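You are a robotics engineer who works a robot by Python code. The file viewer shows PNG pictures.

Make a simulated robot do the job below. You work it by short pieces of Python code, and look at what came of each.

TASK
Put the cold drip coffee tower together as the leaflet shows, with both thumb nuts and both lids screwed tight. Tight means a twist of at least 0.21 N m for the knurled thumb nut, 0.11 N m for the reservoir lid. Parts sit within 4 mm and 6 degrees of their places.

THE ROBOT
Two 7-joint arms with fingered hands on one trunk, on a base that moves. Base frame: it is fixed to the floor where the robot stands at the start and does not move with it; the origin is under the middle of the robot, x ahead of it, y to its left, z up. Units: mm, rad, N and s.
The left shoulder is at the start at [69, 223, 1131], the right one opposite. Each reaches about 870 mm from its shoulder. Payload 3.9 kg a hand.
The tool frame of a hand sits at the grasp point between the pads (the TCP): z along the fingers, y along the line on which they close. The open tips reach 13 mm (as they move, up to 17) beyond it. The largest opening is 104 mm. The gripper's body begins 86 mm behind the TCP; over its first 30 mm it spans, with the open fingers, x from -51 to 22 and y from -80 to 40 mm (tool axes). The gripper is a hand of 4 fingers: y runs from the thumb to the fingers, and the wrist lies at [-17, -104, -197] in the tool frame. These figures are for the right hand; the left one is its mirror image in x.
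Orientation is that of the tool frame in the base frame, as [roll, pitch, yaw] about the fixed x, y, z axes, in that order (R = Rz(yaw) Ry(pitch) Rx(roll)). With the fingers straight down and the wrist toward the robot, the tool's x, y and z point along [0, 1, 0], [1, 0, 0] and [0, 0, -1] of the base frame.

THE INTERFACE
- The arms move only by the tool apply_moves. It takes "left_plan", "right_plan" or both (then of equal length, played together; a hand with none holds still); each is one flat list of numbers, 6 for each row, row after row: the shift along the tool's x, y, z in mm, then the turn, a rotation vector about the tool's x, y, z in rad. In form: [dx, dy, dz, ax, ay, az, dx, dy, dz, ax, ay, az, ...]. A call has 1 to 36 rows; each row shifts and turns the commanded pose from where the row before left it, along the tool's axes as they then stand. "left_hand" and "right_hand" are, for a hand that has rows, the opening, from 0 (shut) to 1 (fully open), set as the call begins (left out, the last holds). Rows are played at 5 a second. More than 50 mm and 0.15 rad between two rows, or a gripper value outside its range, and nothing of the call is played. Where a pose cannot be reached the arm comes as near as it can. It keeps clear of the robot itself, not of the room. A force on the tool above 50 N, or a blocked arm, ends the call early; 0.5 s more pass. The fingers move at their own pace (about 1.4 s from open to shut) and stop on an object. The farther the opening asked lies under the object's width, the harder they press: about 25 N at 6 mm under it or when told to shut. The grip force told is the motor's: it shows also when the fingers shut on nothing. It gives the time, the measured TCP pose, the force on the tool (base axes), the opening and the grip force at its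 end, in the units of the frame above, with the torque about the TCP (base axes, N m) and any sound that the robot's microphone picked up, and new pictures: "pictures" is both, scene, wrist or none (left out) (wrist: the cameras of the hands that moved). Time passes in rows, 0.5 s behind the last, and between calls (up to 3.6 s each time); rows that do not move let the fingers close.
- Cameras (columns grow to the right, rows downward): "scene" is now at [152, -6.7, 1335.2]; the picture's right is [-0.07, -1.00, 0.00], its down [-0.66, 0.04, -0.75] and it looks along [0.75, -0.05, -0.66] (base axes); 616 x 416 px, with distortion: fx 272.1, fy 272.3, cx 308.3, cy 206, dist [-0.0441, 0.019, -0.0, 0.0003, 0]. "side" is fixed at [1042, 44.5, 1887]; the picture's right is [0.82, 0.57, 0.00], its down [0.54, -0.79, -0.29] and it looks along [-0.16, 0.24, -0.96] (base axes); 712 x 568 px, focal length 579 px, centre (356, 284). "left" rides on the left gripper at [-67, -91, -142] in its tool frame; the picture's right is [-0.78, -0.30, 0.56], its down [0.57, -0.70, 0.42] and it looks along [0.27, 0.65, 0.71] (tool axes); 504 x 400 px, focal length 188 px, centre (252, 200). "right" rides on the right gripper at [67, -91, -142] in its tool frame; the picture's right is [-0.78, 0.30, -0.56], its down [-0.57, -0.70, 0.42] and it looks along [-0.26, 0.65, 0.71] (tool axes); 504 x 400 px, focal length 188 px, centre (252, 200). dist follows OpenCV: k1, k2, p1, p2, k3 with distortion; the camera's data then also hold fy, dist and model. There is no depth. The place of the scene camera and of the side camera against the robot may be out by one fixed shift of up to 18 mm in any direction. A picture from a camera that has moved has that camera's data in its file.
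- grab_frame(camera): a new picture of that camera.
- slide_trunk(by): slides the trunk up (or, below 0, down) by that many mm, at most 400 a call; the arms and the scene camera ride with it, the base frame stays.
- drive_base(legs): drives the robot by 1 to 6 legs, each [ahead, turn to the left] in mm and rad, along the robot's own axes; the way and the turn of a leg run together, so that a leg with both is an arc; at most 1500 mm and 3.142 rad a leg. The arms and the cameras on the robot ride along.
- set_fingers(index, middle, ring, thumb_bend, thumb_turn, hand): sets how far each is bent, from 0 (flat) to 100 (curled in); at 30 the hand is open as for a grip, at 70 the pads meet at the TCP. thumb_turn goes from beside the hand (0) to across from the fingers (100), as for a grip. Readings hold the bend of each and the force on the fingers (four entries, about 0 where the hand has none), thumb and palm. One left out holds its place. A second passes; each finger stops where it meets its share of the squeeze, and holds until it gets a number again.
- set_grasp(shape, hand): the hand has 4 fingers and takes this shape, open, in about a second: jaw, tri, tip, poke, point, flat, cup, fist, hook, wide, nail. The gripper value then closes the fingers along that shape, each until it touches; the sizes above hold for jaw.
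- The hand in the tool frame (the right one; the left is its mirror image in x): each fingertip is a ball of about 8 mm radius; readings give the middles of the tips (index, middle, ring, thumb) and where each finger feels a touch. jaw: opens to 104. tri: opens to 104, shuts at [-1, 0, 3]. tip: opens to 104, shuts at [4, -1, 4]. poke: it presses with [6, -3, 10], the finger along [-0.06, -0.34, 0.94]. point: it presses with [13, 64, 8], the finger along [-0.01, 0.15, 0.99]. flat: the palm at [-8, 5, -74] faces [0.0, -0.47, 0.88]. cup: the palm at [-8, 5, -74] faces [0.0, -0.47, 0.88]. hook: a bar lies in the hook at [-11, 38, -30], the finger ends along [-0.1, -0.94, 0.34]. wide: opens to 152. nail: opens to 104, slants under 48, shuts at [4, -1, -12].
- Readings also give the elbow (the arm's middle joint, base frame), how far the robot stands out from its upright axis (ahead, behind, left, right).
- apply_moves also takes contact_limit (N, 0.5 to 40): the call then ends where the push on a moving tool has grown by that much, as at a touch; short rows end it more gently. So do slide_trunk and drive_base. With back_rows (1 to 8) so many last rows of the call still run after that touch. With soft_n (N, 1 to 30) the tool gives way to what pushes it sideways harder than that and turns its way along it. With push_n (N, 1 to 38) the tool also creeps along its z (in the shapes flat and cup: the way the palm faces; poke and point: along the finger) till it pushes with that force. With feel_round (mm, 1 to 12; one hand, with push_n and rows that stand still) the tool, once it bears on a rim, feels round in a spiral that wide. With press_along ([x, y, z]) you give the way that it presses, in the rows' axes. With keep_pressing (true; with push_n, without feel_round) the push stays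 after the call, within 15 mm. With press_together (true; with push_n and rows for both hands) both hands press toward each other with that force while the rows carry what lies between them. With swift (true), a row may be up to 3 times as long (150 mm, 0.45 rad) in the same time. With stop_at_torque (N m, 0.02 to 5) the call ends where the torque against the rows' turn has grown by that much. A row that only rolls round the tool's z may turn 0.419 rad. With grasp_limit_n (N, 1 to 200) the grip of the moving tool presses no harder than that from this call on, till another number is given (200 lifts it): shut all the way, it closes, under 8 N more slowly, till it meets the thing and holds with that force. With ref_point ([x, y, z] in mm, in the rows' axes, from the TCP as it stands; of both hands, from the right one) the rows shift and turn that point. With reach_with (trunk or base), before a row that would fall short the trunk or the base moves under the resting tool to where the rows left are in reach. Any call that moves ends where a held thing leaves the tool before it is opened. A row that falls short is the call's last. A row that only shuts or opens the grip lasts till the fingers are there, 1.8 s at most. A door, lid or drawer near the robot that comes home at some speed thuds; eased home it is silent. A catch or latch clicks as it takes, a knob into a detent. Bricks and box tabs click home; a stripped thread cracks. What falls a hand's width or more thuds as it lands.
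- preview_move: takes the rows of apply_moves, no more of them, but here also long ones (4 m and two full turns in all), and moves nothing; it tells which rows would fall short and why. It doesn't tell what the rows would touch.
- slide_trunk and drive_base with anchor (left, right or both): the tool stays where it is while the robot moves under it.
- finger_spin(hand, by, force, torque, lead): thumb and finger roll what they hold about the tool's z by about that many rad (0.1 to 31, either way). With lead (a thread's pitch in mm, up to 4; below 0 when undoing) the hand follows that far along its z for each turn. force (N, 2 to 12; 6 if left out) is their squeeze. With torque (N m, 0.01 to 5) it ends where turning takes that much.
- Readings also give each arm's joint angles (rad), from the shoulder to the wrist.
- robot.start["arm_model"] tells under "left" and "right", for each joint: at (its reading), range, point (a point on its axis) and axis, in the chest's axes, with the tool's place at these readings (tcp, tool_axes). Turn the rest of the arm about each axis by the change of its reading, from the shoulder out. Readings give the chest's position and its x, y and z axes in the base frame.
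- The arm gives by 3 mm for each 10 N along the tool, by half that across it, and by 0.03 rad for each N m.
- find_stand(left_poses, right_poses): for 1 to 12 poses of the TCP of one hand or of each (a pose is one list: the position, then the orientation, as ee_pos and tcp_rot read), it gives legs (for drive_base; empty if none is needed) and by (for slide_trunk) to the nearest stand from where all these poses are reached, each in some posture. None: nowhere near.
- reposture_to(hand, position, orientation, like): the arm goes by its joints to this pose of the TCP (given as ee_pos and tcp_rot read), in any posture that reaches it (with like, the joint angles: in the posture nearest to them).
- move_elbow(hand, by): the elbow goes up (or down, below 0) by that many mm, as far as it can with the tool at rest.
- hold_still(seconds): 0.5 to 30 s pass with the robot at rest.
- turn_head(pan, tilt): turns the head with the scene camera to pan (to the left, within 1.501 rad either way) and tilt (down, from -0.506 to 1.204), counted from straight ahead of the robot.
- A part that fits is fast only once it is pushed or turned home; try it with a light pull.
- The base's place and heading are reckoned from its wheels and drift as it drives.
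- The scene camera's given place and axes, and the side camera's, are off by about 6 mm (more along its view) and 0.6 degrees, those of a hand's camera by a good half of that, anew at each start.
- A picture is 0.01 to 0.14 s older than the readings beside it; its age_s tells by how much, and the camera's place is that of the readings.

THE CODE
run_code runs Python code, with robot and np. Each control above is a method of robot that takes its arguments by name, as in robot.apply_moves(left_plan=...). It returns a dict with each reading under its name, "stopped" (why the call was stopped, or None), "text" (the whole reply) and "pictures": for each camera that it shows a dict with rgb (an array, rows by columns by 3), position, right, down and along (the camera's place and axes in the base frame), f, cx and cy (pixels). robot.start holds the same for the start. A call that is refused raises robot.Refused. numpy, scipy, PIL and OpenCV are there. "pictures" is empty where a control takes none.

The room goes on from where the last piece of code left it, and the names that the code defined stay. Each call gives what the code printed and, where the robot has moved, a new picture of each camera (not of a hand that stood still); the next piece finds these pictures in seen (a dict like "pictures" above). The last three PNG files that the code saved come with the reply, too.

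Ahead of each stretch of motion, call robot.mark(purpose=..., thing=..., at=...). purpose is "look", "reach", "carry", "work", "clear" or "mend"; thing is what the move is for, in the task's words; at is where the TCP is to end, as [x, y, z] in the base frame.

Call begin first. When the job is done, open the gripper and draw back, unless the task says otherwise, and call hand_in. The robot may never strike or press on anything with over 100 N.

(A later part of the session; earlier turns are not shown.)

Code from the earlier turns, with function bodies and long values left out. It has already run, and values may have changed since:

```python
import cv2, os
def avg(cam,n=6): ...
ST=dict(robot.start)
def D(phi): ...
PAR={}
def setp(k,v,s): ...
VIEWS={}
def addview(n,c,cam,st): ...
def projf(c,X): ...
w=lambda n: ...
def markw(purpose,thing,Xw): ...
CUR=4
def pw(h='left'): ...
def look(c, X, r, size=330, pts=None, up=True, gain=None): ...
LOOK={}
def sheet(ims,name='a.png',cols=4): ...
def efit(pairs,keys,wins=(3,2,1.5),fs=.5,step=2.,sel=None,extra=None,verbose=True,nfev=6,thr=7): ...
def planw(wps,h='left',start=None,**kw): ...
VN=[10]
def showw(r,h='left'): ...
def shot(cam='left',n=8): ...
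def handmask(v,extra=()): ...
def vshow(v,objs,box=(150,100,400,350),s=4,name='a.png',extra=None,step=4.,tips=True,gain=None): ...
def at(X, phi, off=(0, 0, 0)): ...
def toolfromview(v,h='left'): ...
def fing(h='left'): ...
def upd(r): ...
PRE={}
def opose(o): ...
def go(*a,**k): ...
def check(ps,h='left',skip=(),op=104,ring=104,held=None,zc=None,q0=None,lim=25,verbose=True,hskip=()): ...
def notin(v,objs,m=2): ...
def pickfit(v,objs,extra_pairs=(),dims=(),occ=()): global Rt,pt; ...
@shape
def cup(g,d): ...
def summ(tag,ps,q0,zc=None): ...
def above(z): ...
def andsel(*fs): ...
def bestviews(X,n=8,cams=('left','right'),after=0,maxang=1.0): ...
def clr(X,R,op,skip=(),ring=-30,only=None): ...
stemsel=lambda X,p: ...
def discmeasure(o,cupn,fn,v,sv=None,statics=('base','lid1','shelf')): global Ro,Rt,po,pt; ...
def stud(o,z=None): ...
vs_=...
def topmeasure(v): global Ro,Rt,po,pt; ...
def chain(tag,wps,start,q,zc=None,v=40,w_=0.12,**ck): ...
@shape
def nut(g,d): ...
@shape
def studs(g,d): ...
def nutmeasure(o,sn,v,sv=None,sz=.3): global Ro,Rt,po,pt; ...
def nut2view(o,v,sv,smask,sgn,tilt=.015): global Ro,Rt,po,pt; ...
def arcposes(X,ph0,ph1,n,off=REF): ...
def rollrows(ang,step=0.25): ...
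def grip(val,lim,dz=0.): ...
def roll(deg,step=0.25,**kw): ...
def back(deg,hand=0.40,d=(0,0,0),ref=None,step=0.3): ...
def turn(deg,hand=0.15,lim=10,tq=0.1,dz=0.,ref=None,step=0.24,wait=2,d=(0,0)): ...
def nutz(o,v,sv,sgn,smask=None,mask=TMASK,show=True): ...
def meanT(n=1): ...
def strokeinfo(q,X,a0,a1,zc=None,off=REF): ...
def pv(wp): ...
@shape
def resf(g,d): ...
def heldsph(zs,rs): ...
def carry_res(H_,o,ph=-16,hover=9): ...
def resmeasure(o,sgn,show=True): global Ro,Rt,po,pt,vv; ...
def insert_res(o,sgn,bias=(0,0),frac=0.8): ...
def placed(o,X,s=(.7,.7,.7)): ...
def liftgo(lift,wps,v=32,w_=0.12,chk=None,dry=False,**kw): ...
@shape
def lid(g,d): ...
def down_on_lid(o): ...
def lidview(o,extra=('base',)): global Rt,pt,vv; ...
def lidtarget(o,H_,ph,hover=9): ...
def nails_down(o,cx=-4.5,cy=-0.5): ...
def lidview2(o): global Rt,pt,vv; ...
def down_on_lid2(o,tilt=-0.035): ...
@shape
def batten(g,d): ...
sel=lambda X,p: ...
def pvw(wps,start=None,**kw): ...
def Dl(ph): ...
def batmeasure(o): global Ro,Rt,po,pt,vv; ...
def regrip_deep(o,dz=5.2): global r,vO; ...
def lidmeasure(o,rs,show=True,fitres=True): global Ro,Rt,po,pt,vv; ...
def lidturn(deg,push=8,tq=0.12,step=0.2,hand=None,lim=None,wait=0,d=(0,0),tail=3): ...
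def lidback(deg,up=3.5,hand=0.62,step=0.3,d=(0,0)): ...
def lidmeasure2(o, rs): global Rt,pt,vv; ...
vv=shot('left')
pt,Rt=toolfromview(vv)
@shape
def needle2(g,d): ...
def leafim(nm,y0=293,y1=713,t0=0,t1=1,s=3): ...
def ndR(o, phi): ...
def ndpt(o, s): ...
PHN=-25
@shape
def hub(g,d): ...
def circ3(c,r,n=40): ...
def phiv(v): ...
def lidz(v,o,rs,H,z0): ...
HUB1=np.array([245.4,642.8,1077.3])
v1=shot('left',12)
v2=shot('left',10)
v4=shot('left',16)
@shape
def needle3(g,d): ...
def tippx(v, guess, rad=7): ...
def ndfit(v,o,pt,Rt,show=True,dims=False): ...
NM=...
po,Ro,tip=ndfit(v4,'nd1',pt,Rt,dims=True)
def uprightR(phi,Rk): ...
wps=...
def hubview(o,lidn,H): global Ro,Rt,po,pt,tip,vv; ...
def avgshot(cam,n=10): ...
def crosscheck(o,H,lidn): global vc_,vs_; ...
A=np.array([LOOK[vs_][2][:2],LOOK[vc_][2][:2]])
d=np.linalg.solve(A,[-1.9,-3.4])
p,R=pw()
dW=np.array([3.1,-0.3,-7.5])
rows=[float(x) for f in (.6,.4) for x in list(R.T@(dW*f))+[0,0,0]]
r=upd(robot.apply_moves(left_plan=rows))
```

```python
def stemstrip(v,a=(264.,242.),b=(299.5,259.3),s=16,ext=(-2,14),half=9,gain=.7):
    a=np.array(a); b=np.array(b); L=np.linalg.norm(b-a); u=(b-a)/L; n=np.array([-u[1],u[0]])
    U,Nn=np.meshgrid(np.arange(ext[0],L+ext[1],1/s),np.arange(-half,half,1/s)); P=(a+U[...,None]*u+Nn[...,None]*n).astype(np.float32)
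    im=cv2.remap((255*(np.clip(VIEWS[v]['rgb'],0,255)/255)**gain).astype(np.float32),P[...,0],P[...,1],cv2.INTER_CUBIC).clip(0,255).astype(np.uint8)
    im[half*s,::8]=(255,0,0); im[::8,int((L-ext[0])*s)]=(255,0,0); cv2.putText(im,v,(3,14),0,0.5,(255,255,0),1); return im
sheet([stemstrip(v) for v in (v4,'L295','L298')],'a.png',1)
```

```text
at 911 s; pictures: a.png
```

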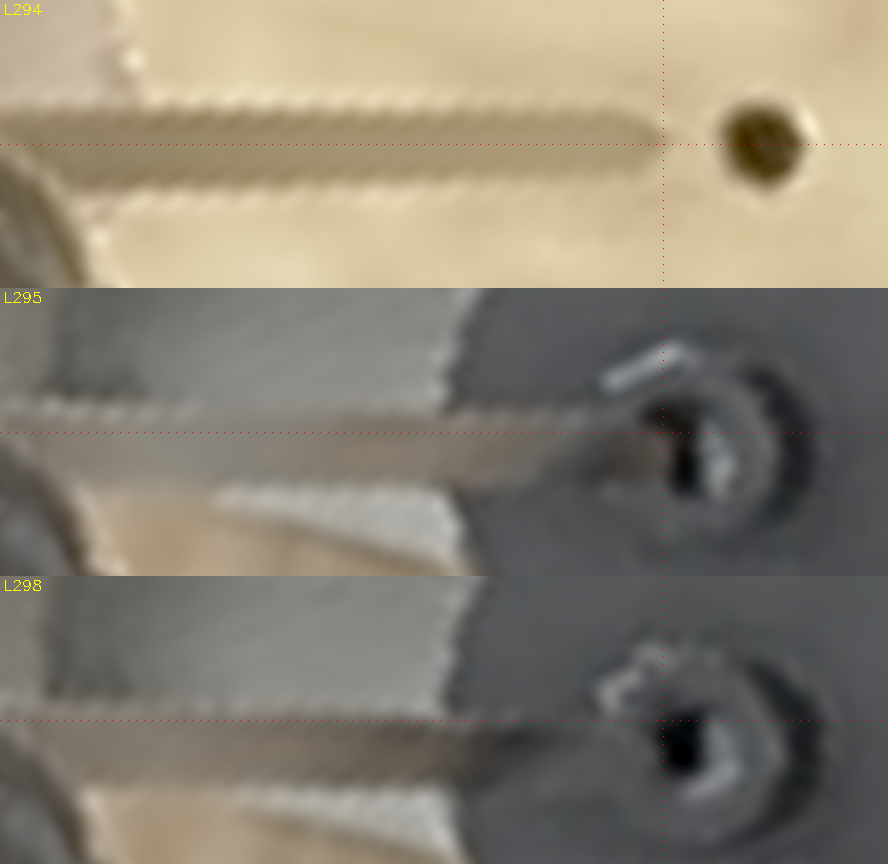

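```python
p,R=pw(); markw('carry','needle',p+[-0.4,-1.2,-24])
rows=[float(x) for d in ([-.4,-1.1,-2],[0,0,-3],[0,0,-3.5],[0,0,-4],[0,0,-4.5],[0,0,-4.5],[0,0,-3]) for x in list(R.T@np.array(d))+[0,0,0]]
r=upd(robot.apply_moves(left_plan=rows,contact_limit=2.2)); showw(r); fing(); print(pw()[0]-p)
hubview('nd1','lid1',HUB1); crosscheck('nd1',HUB1,'lid1'); sheet([stemstrip(v) for v in ('L298',vv)],'c.png',1)
```

```text
t 913.1 l p [ 240.6  641.4 1184.8] phi -24.9 tilt [-0.1  0.3] F [ 0.5 -0.4 -0.8] T [-0.02 -0.02  0.  ] w 12.1 gf 9.5 elb [-100.  460. 1341.] q [-0.6   0.9   0.84  1.77  1.61 -1.43 -0.93] zc 1474.1
  tips [[-8.8, 12.4, 3.5], [11.0, 13.2, 3.7], [30.2, -4.2, -65.1], [0.0, -12.8, 2.5]] touch [[-3.5, 8.1, 3.8], [7.2, 9.2, 2.7], None, [2.2, -7.3, 2.4]] ff [3.5, 5.5, 0.0, 0.0, 6.8, 0.0] bend [67.0, 66.0, 100.0, 65.0, 100.0]
[ -2.463  -0.972 -27.1  ]
{'top': (306, 0.2), 'nut1': (48, 0.35), 'nut2': (39, 0.49), 'lid1': (81, 0.26), 'lid2': (103, 0.12), 'res1': (37, 0.11), 'res2': (38, 0.37)} view-reading [ 2.2 -2.3  0. ]
{('L301', 'nd1'): (99, 0.25)} knob [ 2.55  2.63 -8.18] tip [  4.69   2.37 127.1 ] tilt W [-0.2 -1.5]
tip-hub [  1.37   0.97 -19.54]
S302 {('S302', 'lid1'): (128, 0.18), ('S302', 'lid2'): (134, 0.19), ('S302', 'nut2'): (59, 0.53), ('S302', 'top'): (525, 0.33)} [ 3.721 -9.418 -3.452  0.011  0.003  0.001]
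C303 {('C303', 'lid1'): (52, 0.08), ('C303', 'lid2'): (66, 0.08)} [-1.596 -3.13   0.07  -0.002  0.001 -0.001]
at 913 s; pictures: scene, left, side, a.png, b.png, c.png
```

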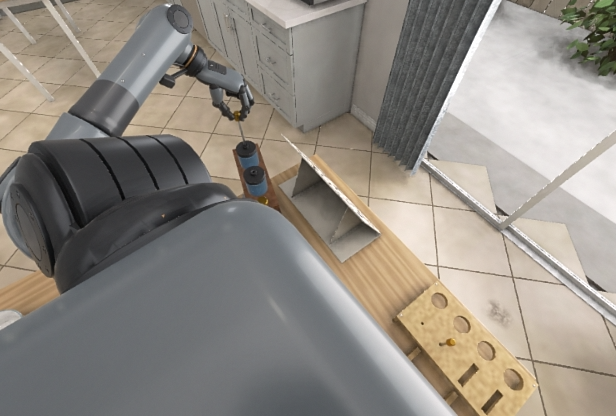

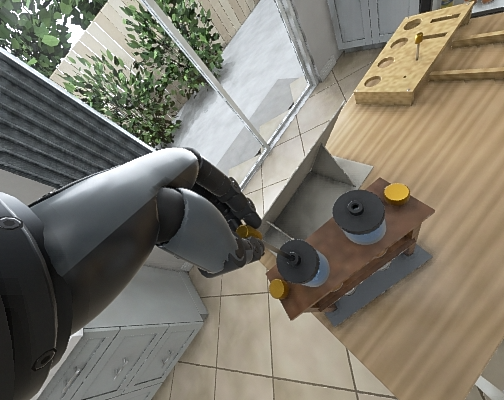

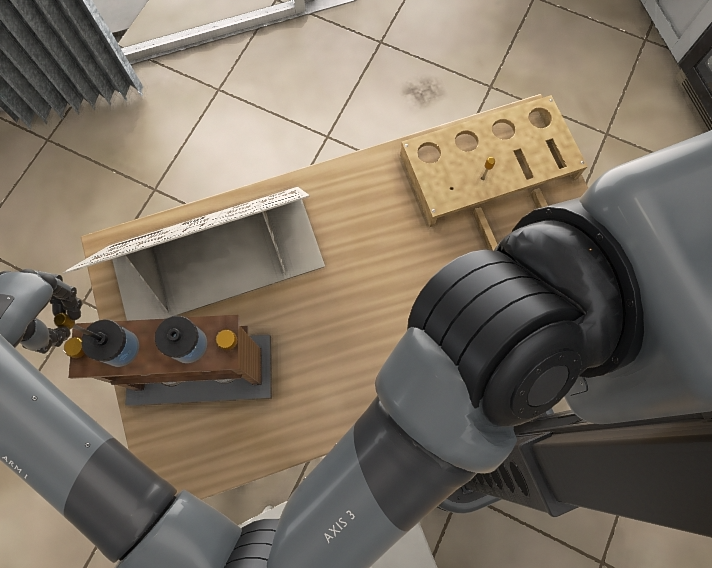

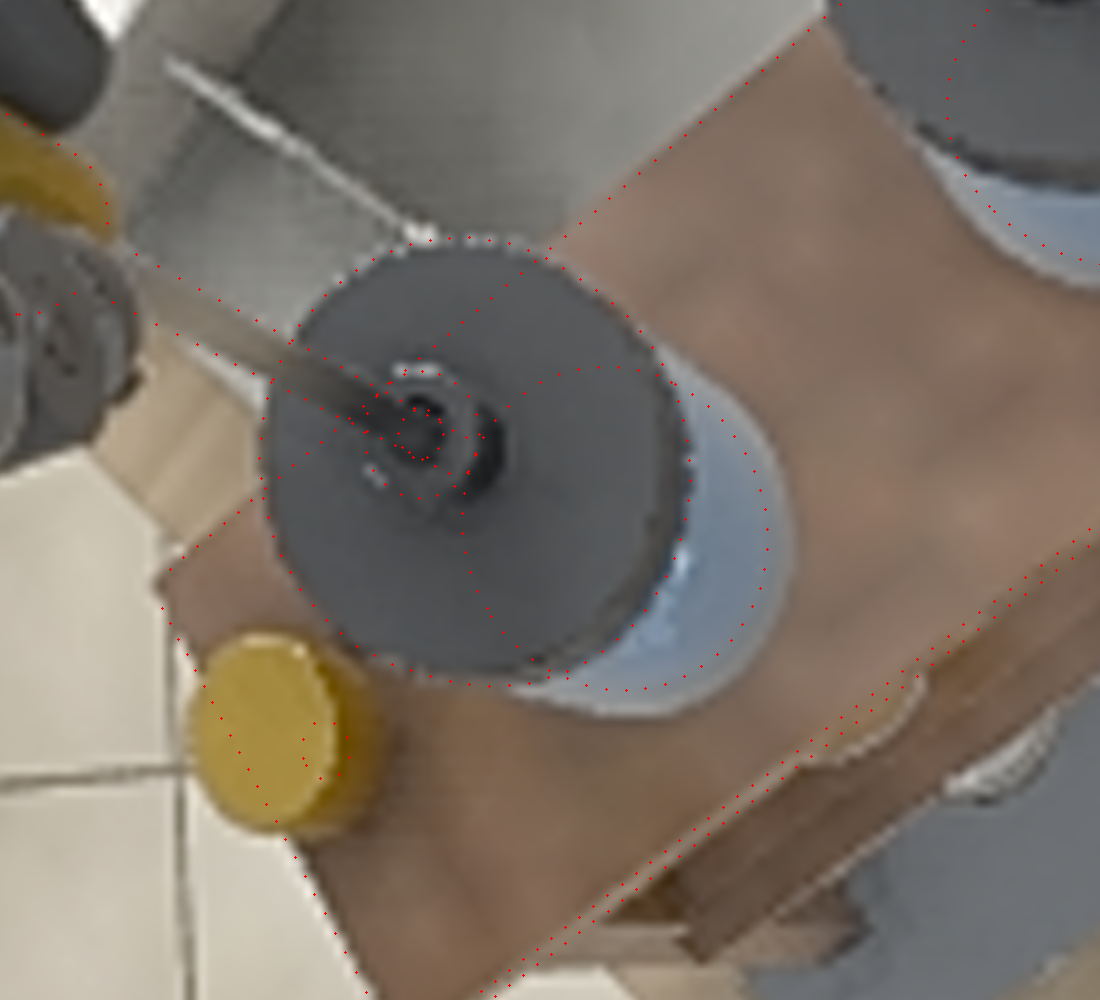

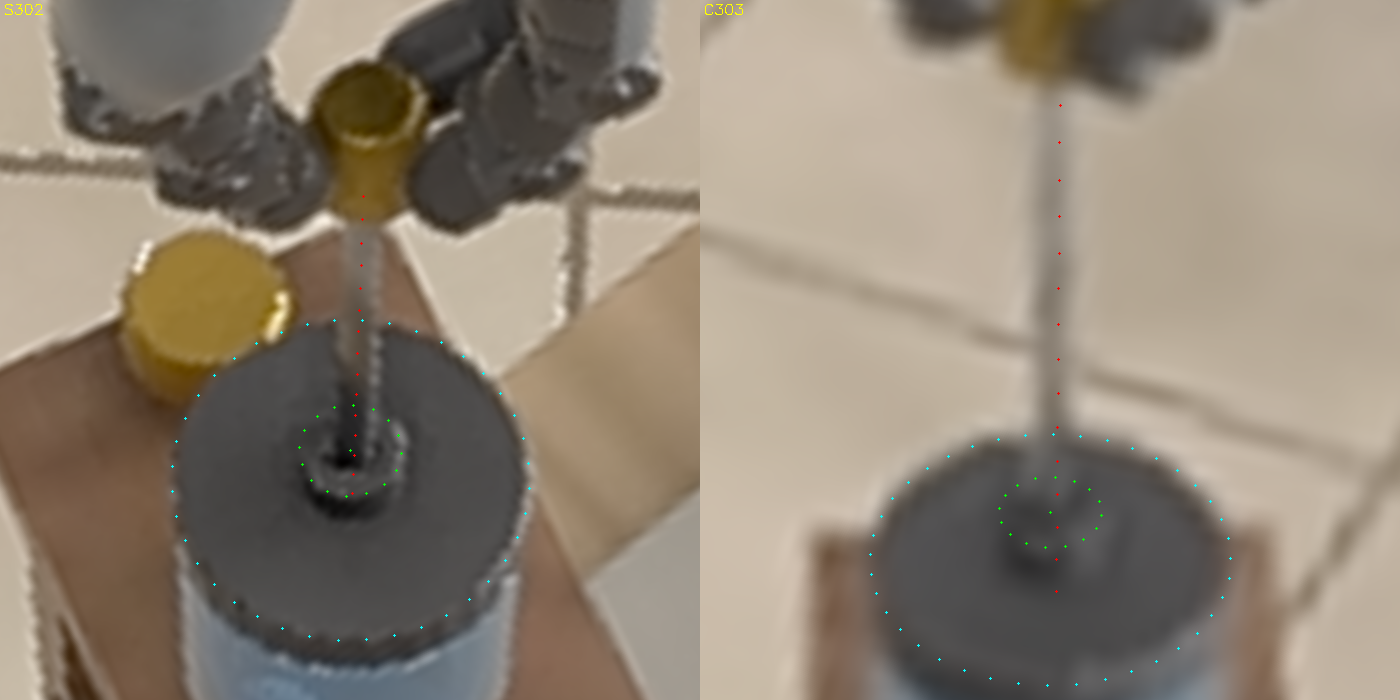

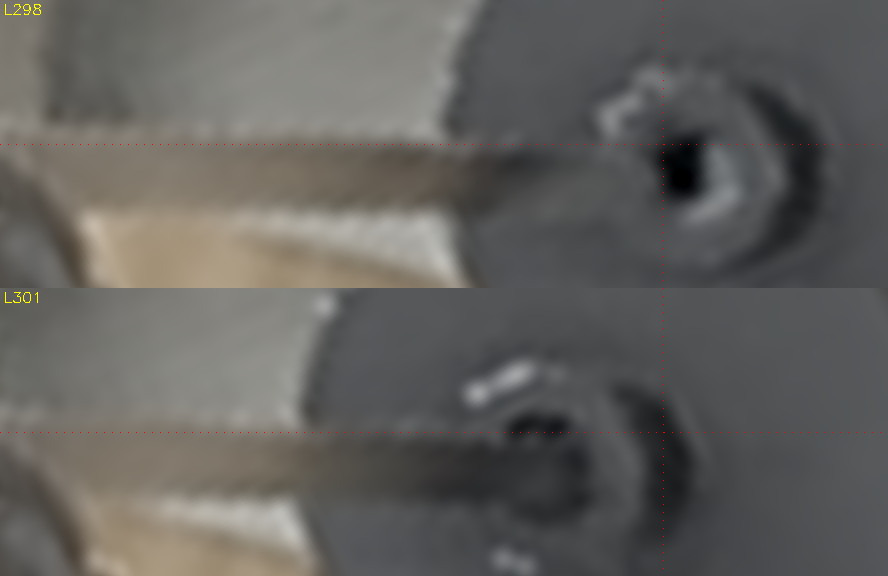

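```python
print('knob-hub',(po-HUB1).round(1))
p,R=pw(); lat=np.array([0.,2.4,0]); markw('carry','needle',p+lat+[0,0,-55])
rows=[]
for i in range(11): rows+=[float(x) for x in R.T@(np.array([0,0,-5.])+(lat/4 if i<4 else 0))]+[0.,0.,0.]
r=upd(robot.apply_moves(left_plan=rows,contact_limit=2.2)); showw(r); fing(); print(pw()[0]-p)
hubview('nd1','lid1',HUB1); print('knob-hub',(po-HUB1).round(1)); crosscheck('nd1',HUB1,'lid1')
```

```text
knob-hub [  0.9  -2.6 115.7]
t 915.7 l p [ 241.7  645.7 1130.5] phi -25.1 tilt [-0.1  0.2] F [-0.2 -1.2 -1.2] T [-0.04 -0.    0.01] w 12.1 gf 8.9 elb [ -99.  455. 1327.] q [-0.57  0.87  0.74  1.69  1.57 -1.35 -1.01] zc 1473.7
  tips [[-8.8, 12.4, 3.5], [11.0, 13.2, 3.7], [30.2, -4.2, -65.1], [0.0, -12.8, 2.5]] touch [[-3.2, 7.4, 3.1], [8.4, 9.0, 3.2], None, [1.9, -6.8, 2.3]] ff [3.7, 5.2, 0.1, 0.0, 6.8, 0.1] bend [67.0, 66.0, 100.0, 65.0, 100.0]
[  1.039   4.333 -54.3  ]
{'top': (338, 0.19), 'nut1': (53, 0.26), 'nut2': (43, 0.59), 'lid1': (71, 0.33), 'lid2': (121, 0.2), 'res1': (47, 0.12), 'res2': (51, 0.22)} view-reading [ 1.5 -3.4  0.1]
{('L304', 'nd1'): (70, 0.25)} knob [ 2.54  2.65 -8.26] tip [  1.13   0.18 127.01] tilt W [ 1.3 -0.5]
tip-hub [ -1.91   1.8  -73.74]
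knob-hub [ 1.2  0.7 61.5]
S305 {('S305', 'lid1'): (110, 0.18), ('S305', 'lid2'): (134, 0.18), ('S305', 'nut2'): (43, 0.72), ('S305', 'top'): (529, 0.36)} [ 2.756 -8.693 -4.014  0.011  0.002 -0.001]
C306 {('C306', 'lid1'): (42, 0.08), ('C306', 'lid2'): (60, 0.1)} [-1.499 -2.885 -0.095 -0.002  0.001 -0.001]
at 916 s; pictures: scene, left, side, a.png, b.png
```

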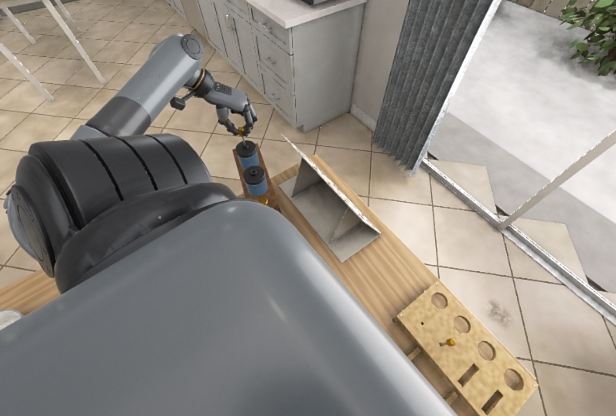

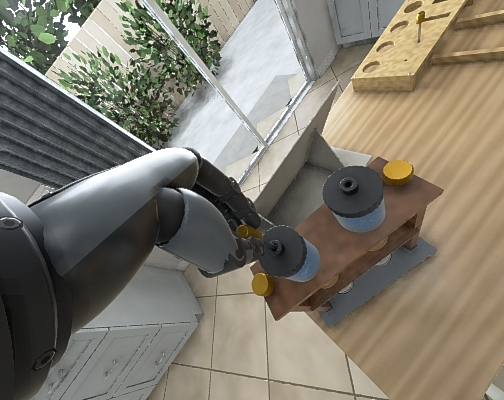

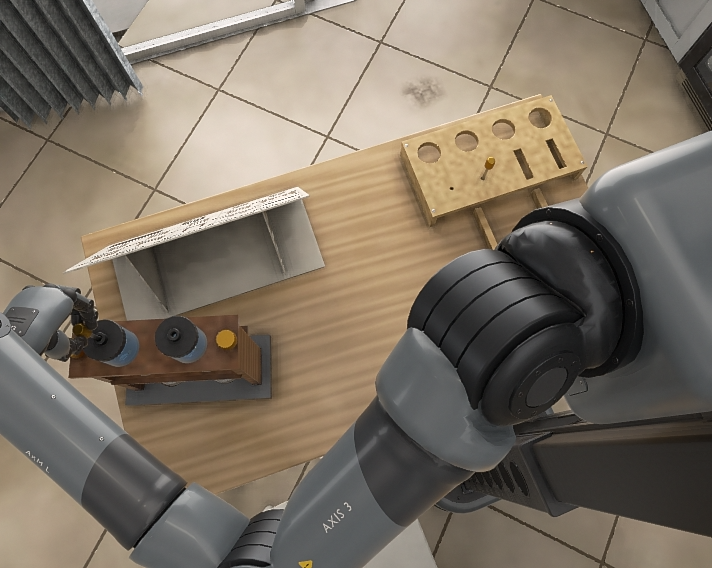

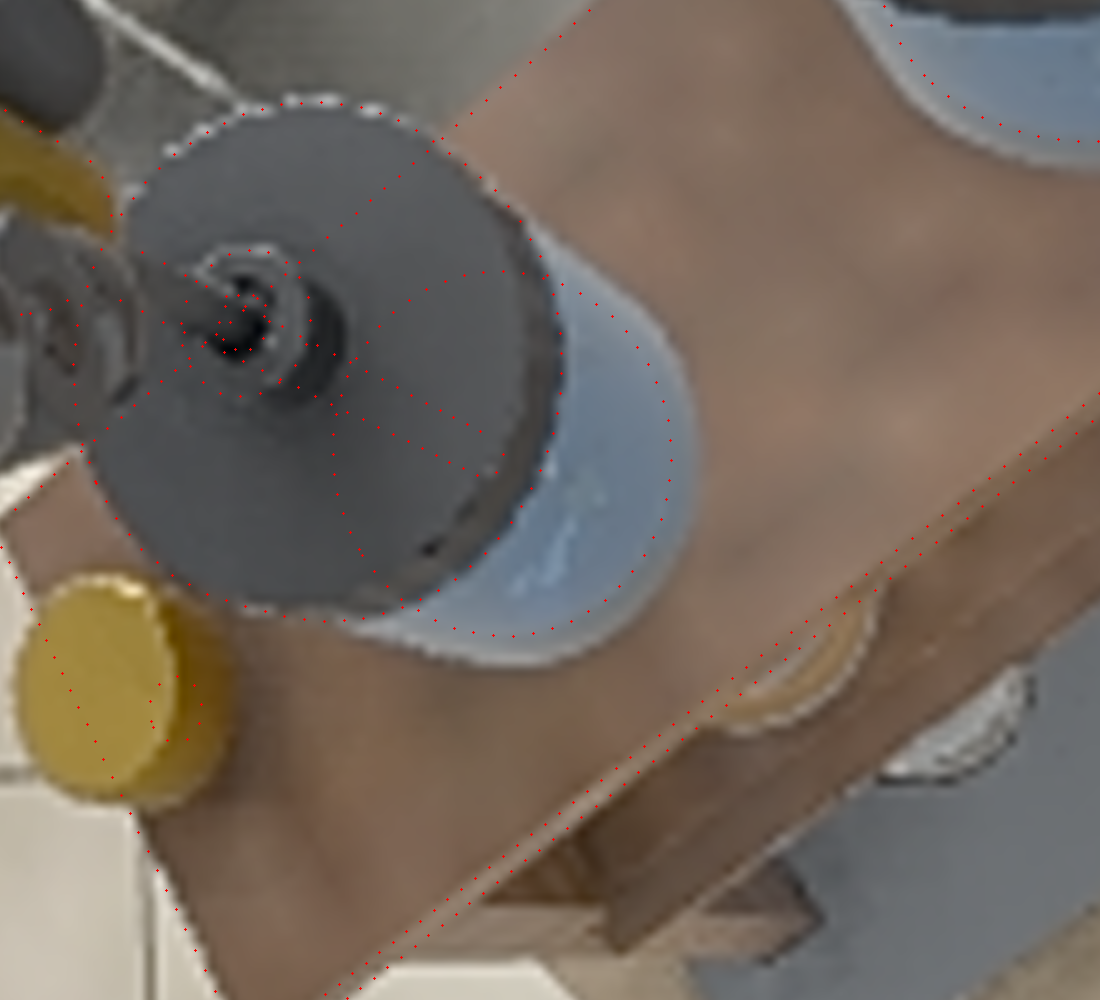

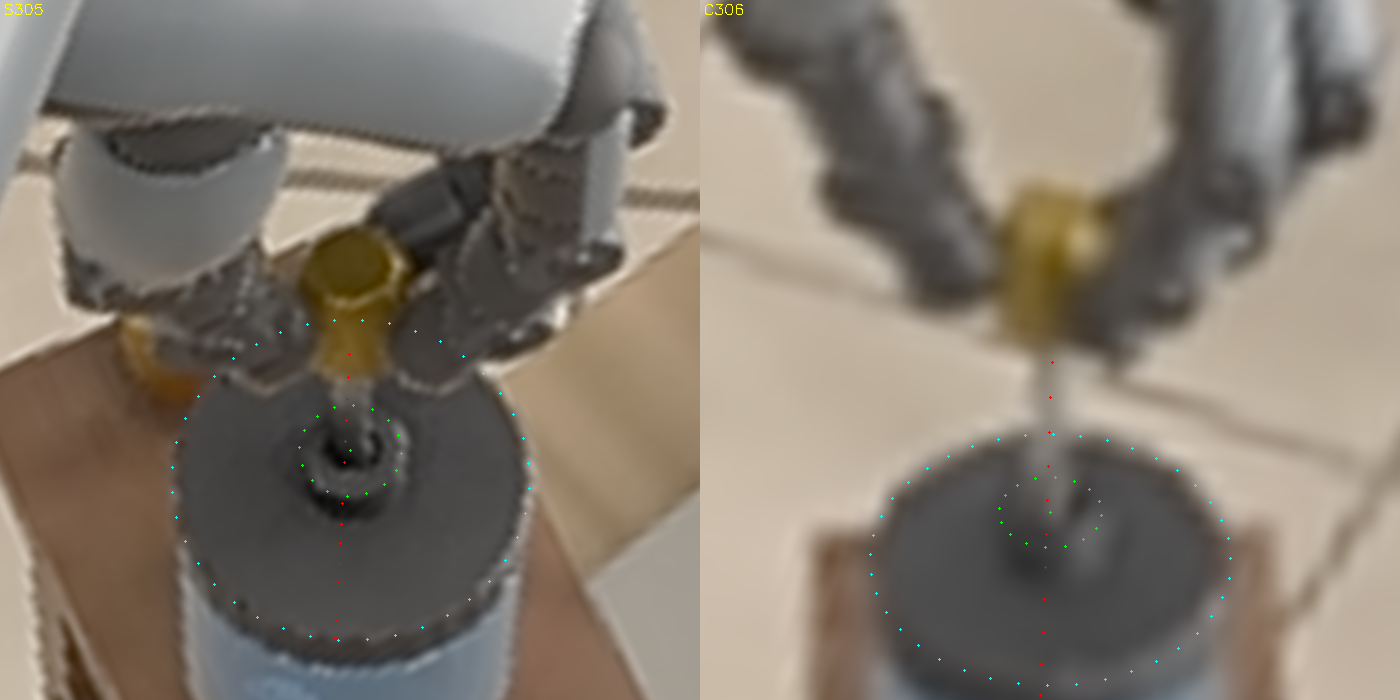

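```python
p,R=pw(); markw('carry','needle',p+[0,0,-39])
rows=[]
for i,dz in enumerate([4,4,4,4,4,4,3,3,3,2,2,2,2,2,2]): rows+=[float(x) for x in R.T@(np.array([0,0,-dz])+(np.array([-.2,-.3,0]) if i<2 else 0))]+[0.,0.,0.]
r=upd(robot.apply_moves(left_plan=rows,contact_limit=2.0)); showw(r); fing(); print(pw()[0]-p)
hubview('nd1','lid1',HUB1); print('knob-hub',(po-HUB1).round(1)); crosscheck('nd1',HUB1,'lid1')
vshow(vv,['nd1'],box=(215,195,315,285),s=10,name='a.png',gain=.7,step=2.,tips=False,extra=circ3(HUB1,8.3,20))
```

```text
t 919.0 l p [ 240.3  644.1 1092.3] phi -25.1 tilt [-0.   0.3] F [-0.2  0.3  0.8] T [-0.02  0.03 -0.01] w 12.4 gf 9.3 elb [ -90.  447. 1316.] q [-0.54  0.83  0.67  1.63  1.53 -1.3  -1.08] zc 1473.7
   > stopped in row 14 (left hand): the force on the tool changed by as much as was asked; the commanded pose now lies on the row's line, as far along as the tool got
  tips [[-8.8, 12.4, 3.5], [11.0, 13.2, 3.7], [30.2, -4.2, -65.1], [0.0, -12.8, 2.5]] touch [[-3.7, 8.0, 4.3], [7.5, 8.6, 3.6], None, [2.5, -7.2, 2.1]] ff [3.5, 5.5, 0.0, 0.0, 7.0, 0.0] bend [67.0, 66.0, 100.0, 65.0, 100.0]
[ -1.313  -1.663 -38.2  ]
{'top': (371, 0.15), 'nut1': (61, 0.29), 'nut2': (32, 0.6), 'lid1': (52, 0.31), 'lid2': (137, 0.19), 'res1': (58, 0.16), 'res2': (63, 0.21)} view-reading [ 2.7 -2.2 -1.3]
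{('L307', 'nd1'): (67, 0.43)} knob [ 2.63  2.33 -7.92] tip [  2.02   2.49 127.37] tilt W [ 0.1 -0.2]
tip-hub [   0.62    0.78 -113.71]
knob-hub [ 0.9  0.4 21.6]
S308 {('S308', 'lid1'): (117, 0.33), ('S308', 'lid2'): (135, 0.2), ('S308', 'nut2'): (49, 0.47), ('S308', 'top'): (511, 0.38)} [ 3.869 -2.816 -4.296  0.004  0.003 -0.003]
C309 {('C309', 'lid1'): (41, 0.14), ('C309', 'lid2'): (56, 0.11)} [-1.341 -1.977 -0.438 -0.003  0.001 -0.001]
at 919 s; pictures: scene, left, side, b.png, a.png
```

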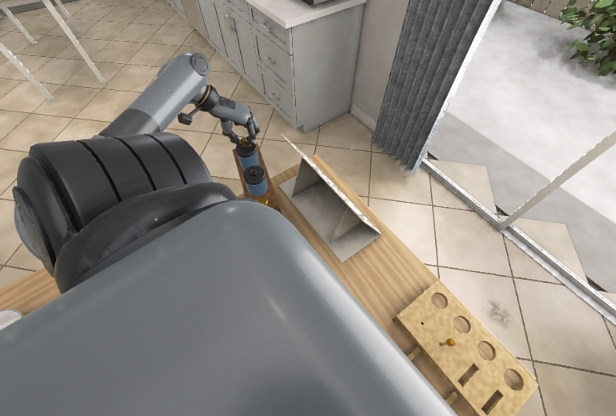

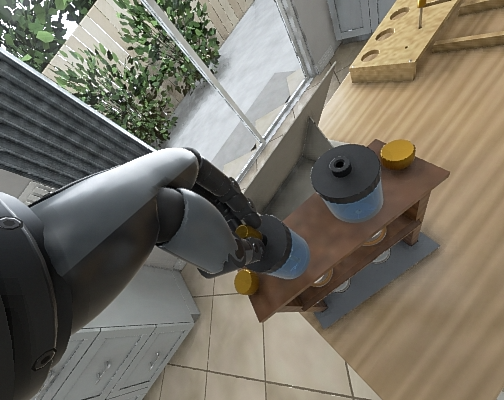

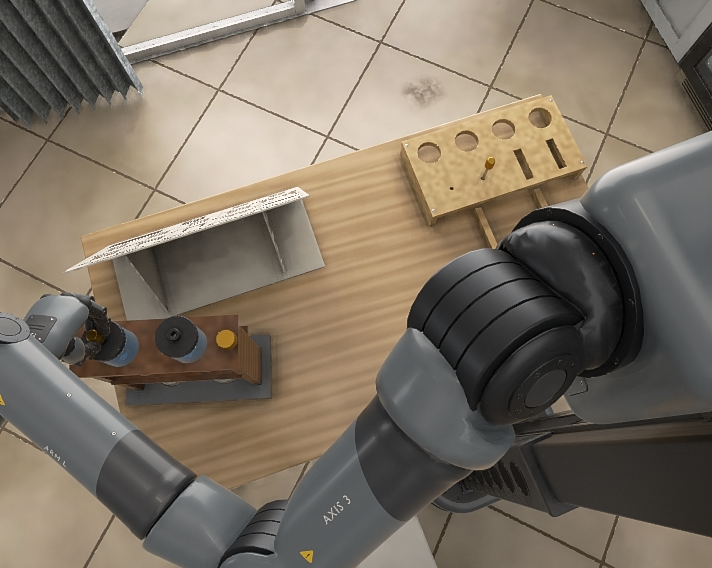

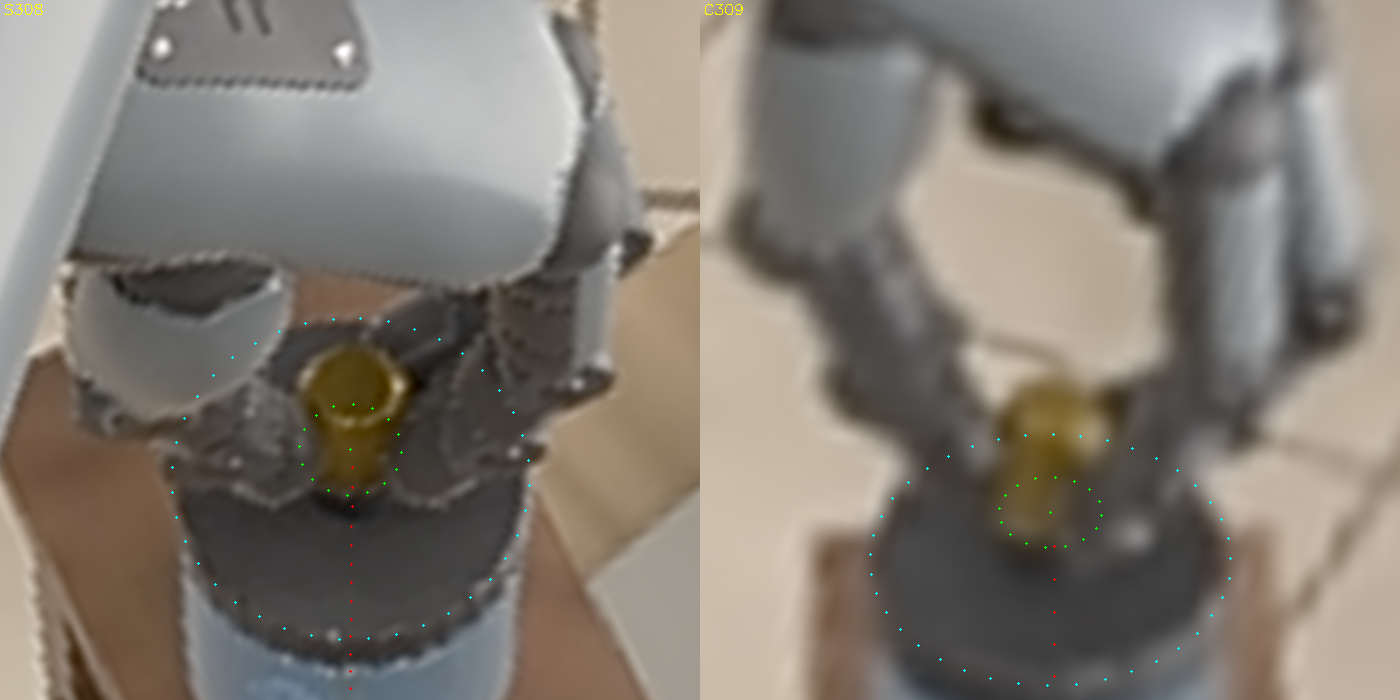

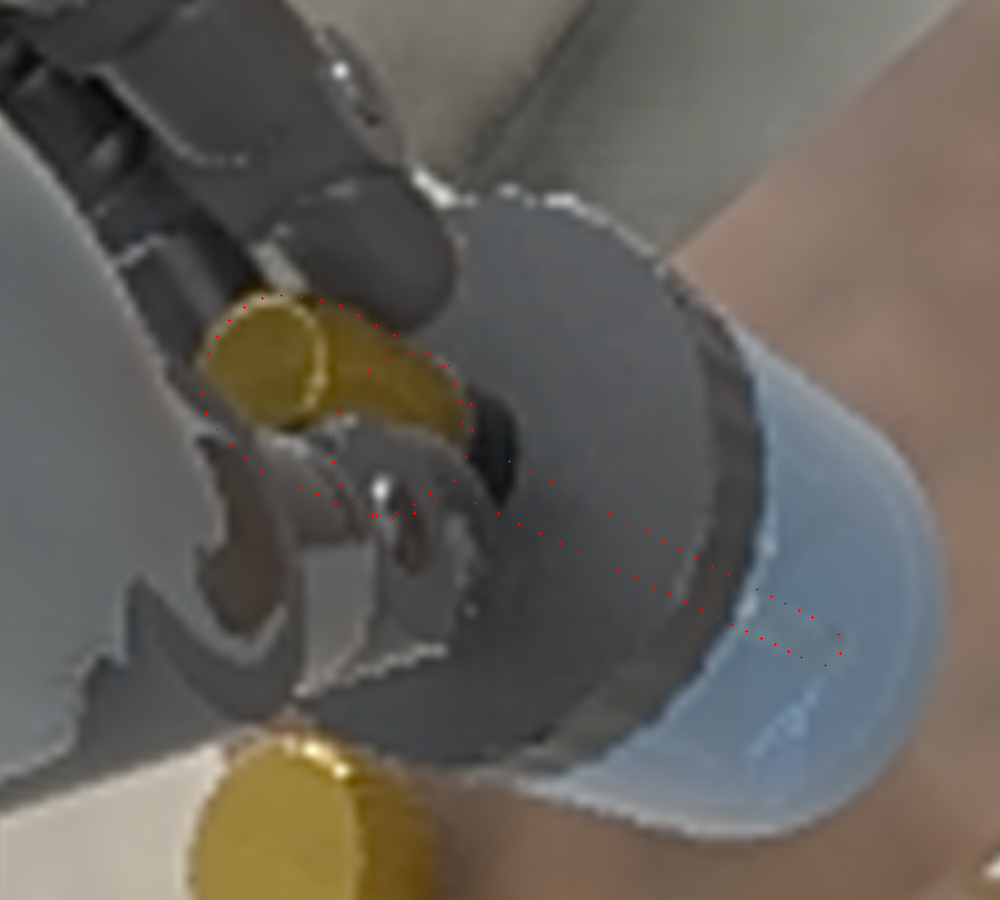

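```python
PRE.pop('nd1',None); setp('o_nd1',[245.4,642.8,1099.5,0,0,0],[1,1,1,.001,.01,.01])
setp('o_nd2',PAR['o_nd2'],[1.5,1.5,.7,.001,.02,.02])
print(efit([(v,'nd2') for v in [v1,v2,v4,'L214','L217','L224','L226','L139','L167','L249']],['o_nd2'],wins=(2,1.5),fs=.5,step=1.5,thr=5))
Rn=ndR('nd2',PHN); hov=at(ndpt('nd2',28),Rn,[1.6,2.0,0])
p,R=pw(); markw('clear','needle',p+[0,0,35])
rows=[0.]*6*2
for dz in (6,12,17): rows+=[float(x) for x in R.T@np.array([0,0,dz])]+[0.,0.,0.]
r2,ps=planw([(p+[14,-25,48],D(PHN),15),(np.array([345,400,1105.]),D(PHN)),(np.array([425,100,1005.]),D(PHN)),(at(ndpt('nd2',68),Rn,[1.6,2,0]),Rn,25),(hov,Rn)],start=(p+[0,0,35],R),v=42,w=.125)
check(ps,op=36,ring=-30,lim=35); summ('reach',ps,np.array(ST['left_joint angles']))
t=robot.preview_move(left_plan=rows+r2)['text']; print(len(rows+r2)//6,t.split('\n')[0][:200])
print(pvw([(hov,Rn),(at(ndpt('nd2',-10),Rn,[1.6,2,0]),Rn)]))
```

```text
o_nd2 [418.23  -78.868 857.245  -0.      0.04    0.013]
{('L290', 'nd2'): (60, 0.38), ('L292', 'nd2'): (73, 0.62), ('L294', 'nd2'): (50, 0.25), ('L214', 'nd2'): (78, 0.22), ('L217', 'nd2'): (73, 0.31), ('L224', 'nd2'): (65, 0.45), ('L226', 'nd2'): (88, 0.42), ('L139', 'nd2'): (122, 0.23), ('L167', 'nd2'): (95, 0.43), ('L249', 'nd2'): (114, 0.3)}
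rows 22 ikfail [] q [ 0.05 -0.17 -0.82  1.11 -0.45 -0.73  0.58] min|q6| 0.73 elbow [  70.  169. 1194.] near {('hand', 'nd1'): (28, 0), ('hand', 'nd2'): (21, 21)}
reach 22 bad 0 maxstep 0.17 q [ 0.05 -0.17 -0.82  1.11 -0.45 -0.73  0.58] minq6 0.73 maxq4 2.29
27 every row is in reach
every row is in reach
at 919 s; pictures: scene, side
```

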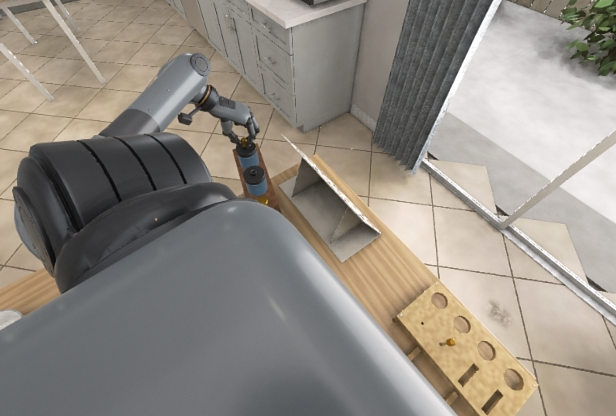

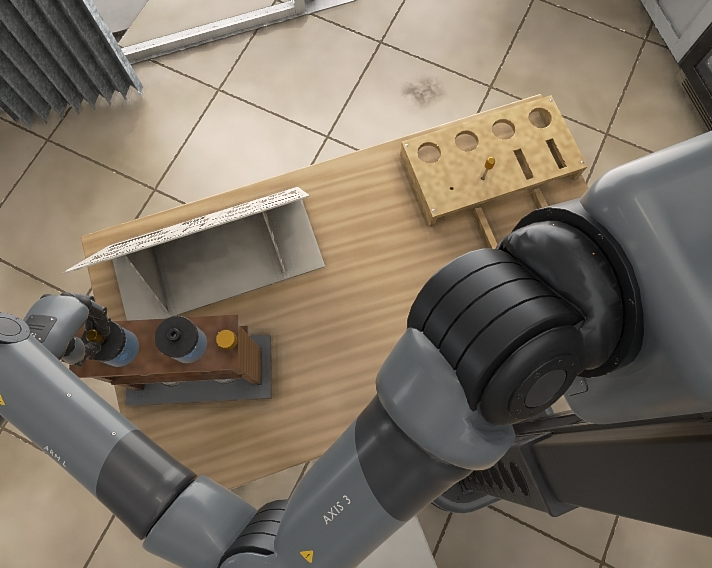

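```python
r=upd(robot.apply_moves(left_plan=rows,left_hand=0.31)); showw(r); fing()
v5=shot('left',10)
assert ST.get('left_touch') is None or all(t is None for t in ST['left_touch'])
p=pw()[0]; markw('reach','needle',hov)
r=go([(p+[14,-25,13],D(PHN),15),(np.array([345,400,1105.]),D(PHN)),(np.array([425,100,1005.]),D(PHN)),(at(ndpt('nd2',68),Rn,[1.6,2,0]),Rn,25),(hov,Rn)],chk=dict(op=36,ring=-30)); fing()
v1=shot('left',12); handmask(v1); dv=pickfit(v1,['nd2','rack'])
po,Ro=opose('nd2'); print('knob top in tool',(Rt.T@(po-pt)).round(2),'axis in tool',np.degrees(Rt.T@Ro[:,2]).round(1)[:2])
vshow(v1,['nd2','rack'],box=(210,180,330,290),s=7,name='a.png',step=2.5,tips=True)
vshow(v5,['nd1'],box=(210,150,380,320),s=6,name='b.png',gain=.7,step=3,tips=False)
```

```text
t 922.1 l p [ 242.9  643.2 1126.4] phi -25.1 tilt [-0.1  0.2] F [ 0.  -0.2  0.1] T [0. 0. 0.] w 33.2 gf 0.1 elb [ -97.  452. 1327.] q [-0.56  0.86  0.73  1.69  1.56 -1.35 -1.02] zc 1473.7
  tips [[-8.5, 24.4, 3.9], [10.9, 23.4, 4.5], [29.3, -7.3, -53.5], [-0.3, -23.8, 2.7]] touch None ff [0.0, 0.0, 0.0, 0.0, 0.0, 0.0] bend [58.0, 58.0, 95.0, 57.0, 100.0]
rows 22 ikfail [] q [ 0.05 -0.17 -0.82  1.11 -0.45 -0.73  0.58] min|q6| 0.73 elbow [  70.  169. 1194.] near {('hand', 'nd2'): (21, 21)}
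t 926.9 l p [414.5 -79.3 883.2] phi -24.7 tilt [-0.9  2.6] F [ 0.5 -0.   0.3] T [-0.02 -0.01 -0.01] w 33.2 gf 0.1 elb [ 122.  224. 1196.] q [ 0.26  0.04 -1.13  1.16 -0.27 -0.8   0.9 ] zc 1473.1
  tips [[-8.5, 24.4, 3.9], [10.9, 23.4, 4.5], [29.3, -7.3, -53.5], [-0.3, -23.8, 2.7]] touch None ff [0.0, 0.0, 0.1, 0.0, 0.0, 0.0] bend [58.0, 58.0, 95.0, 57.0, 100.0]
{'nd2': (32, 0.4), 'rack': (440, 0.13)} view-reading [2.8 0.9 1.4]
knob top in tool [-0.79  1.99 27.32] axis in tool [-0.1 -0.4]
at 927 s; pictures: scene, left, side, a.png, b.png
```

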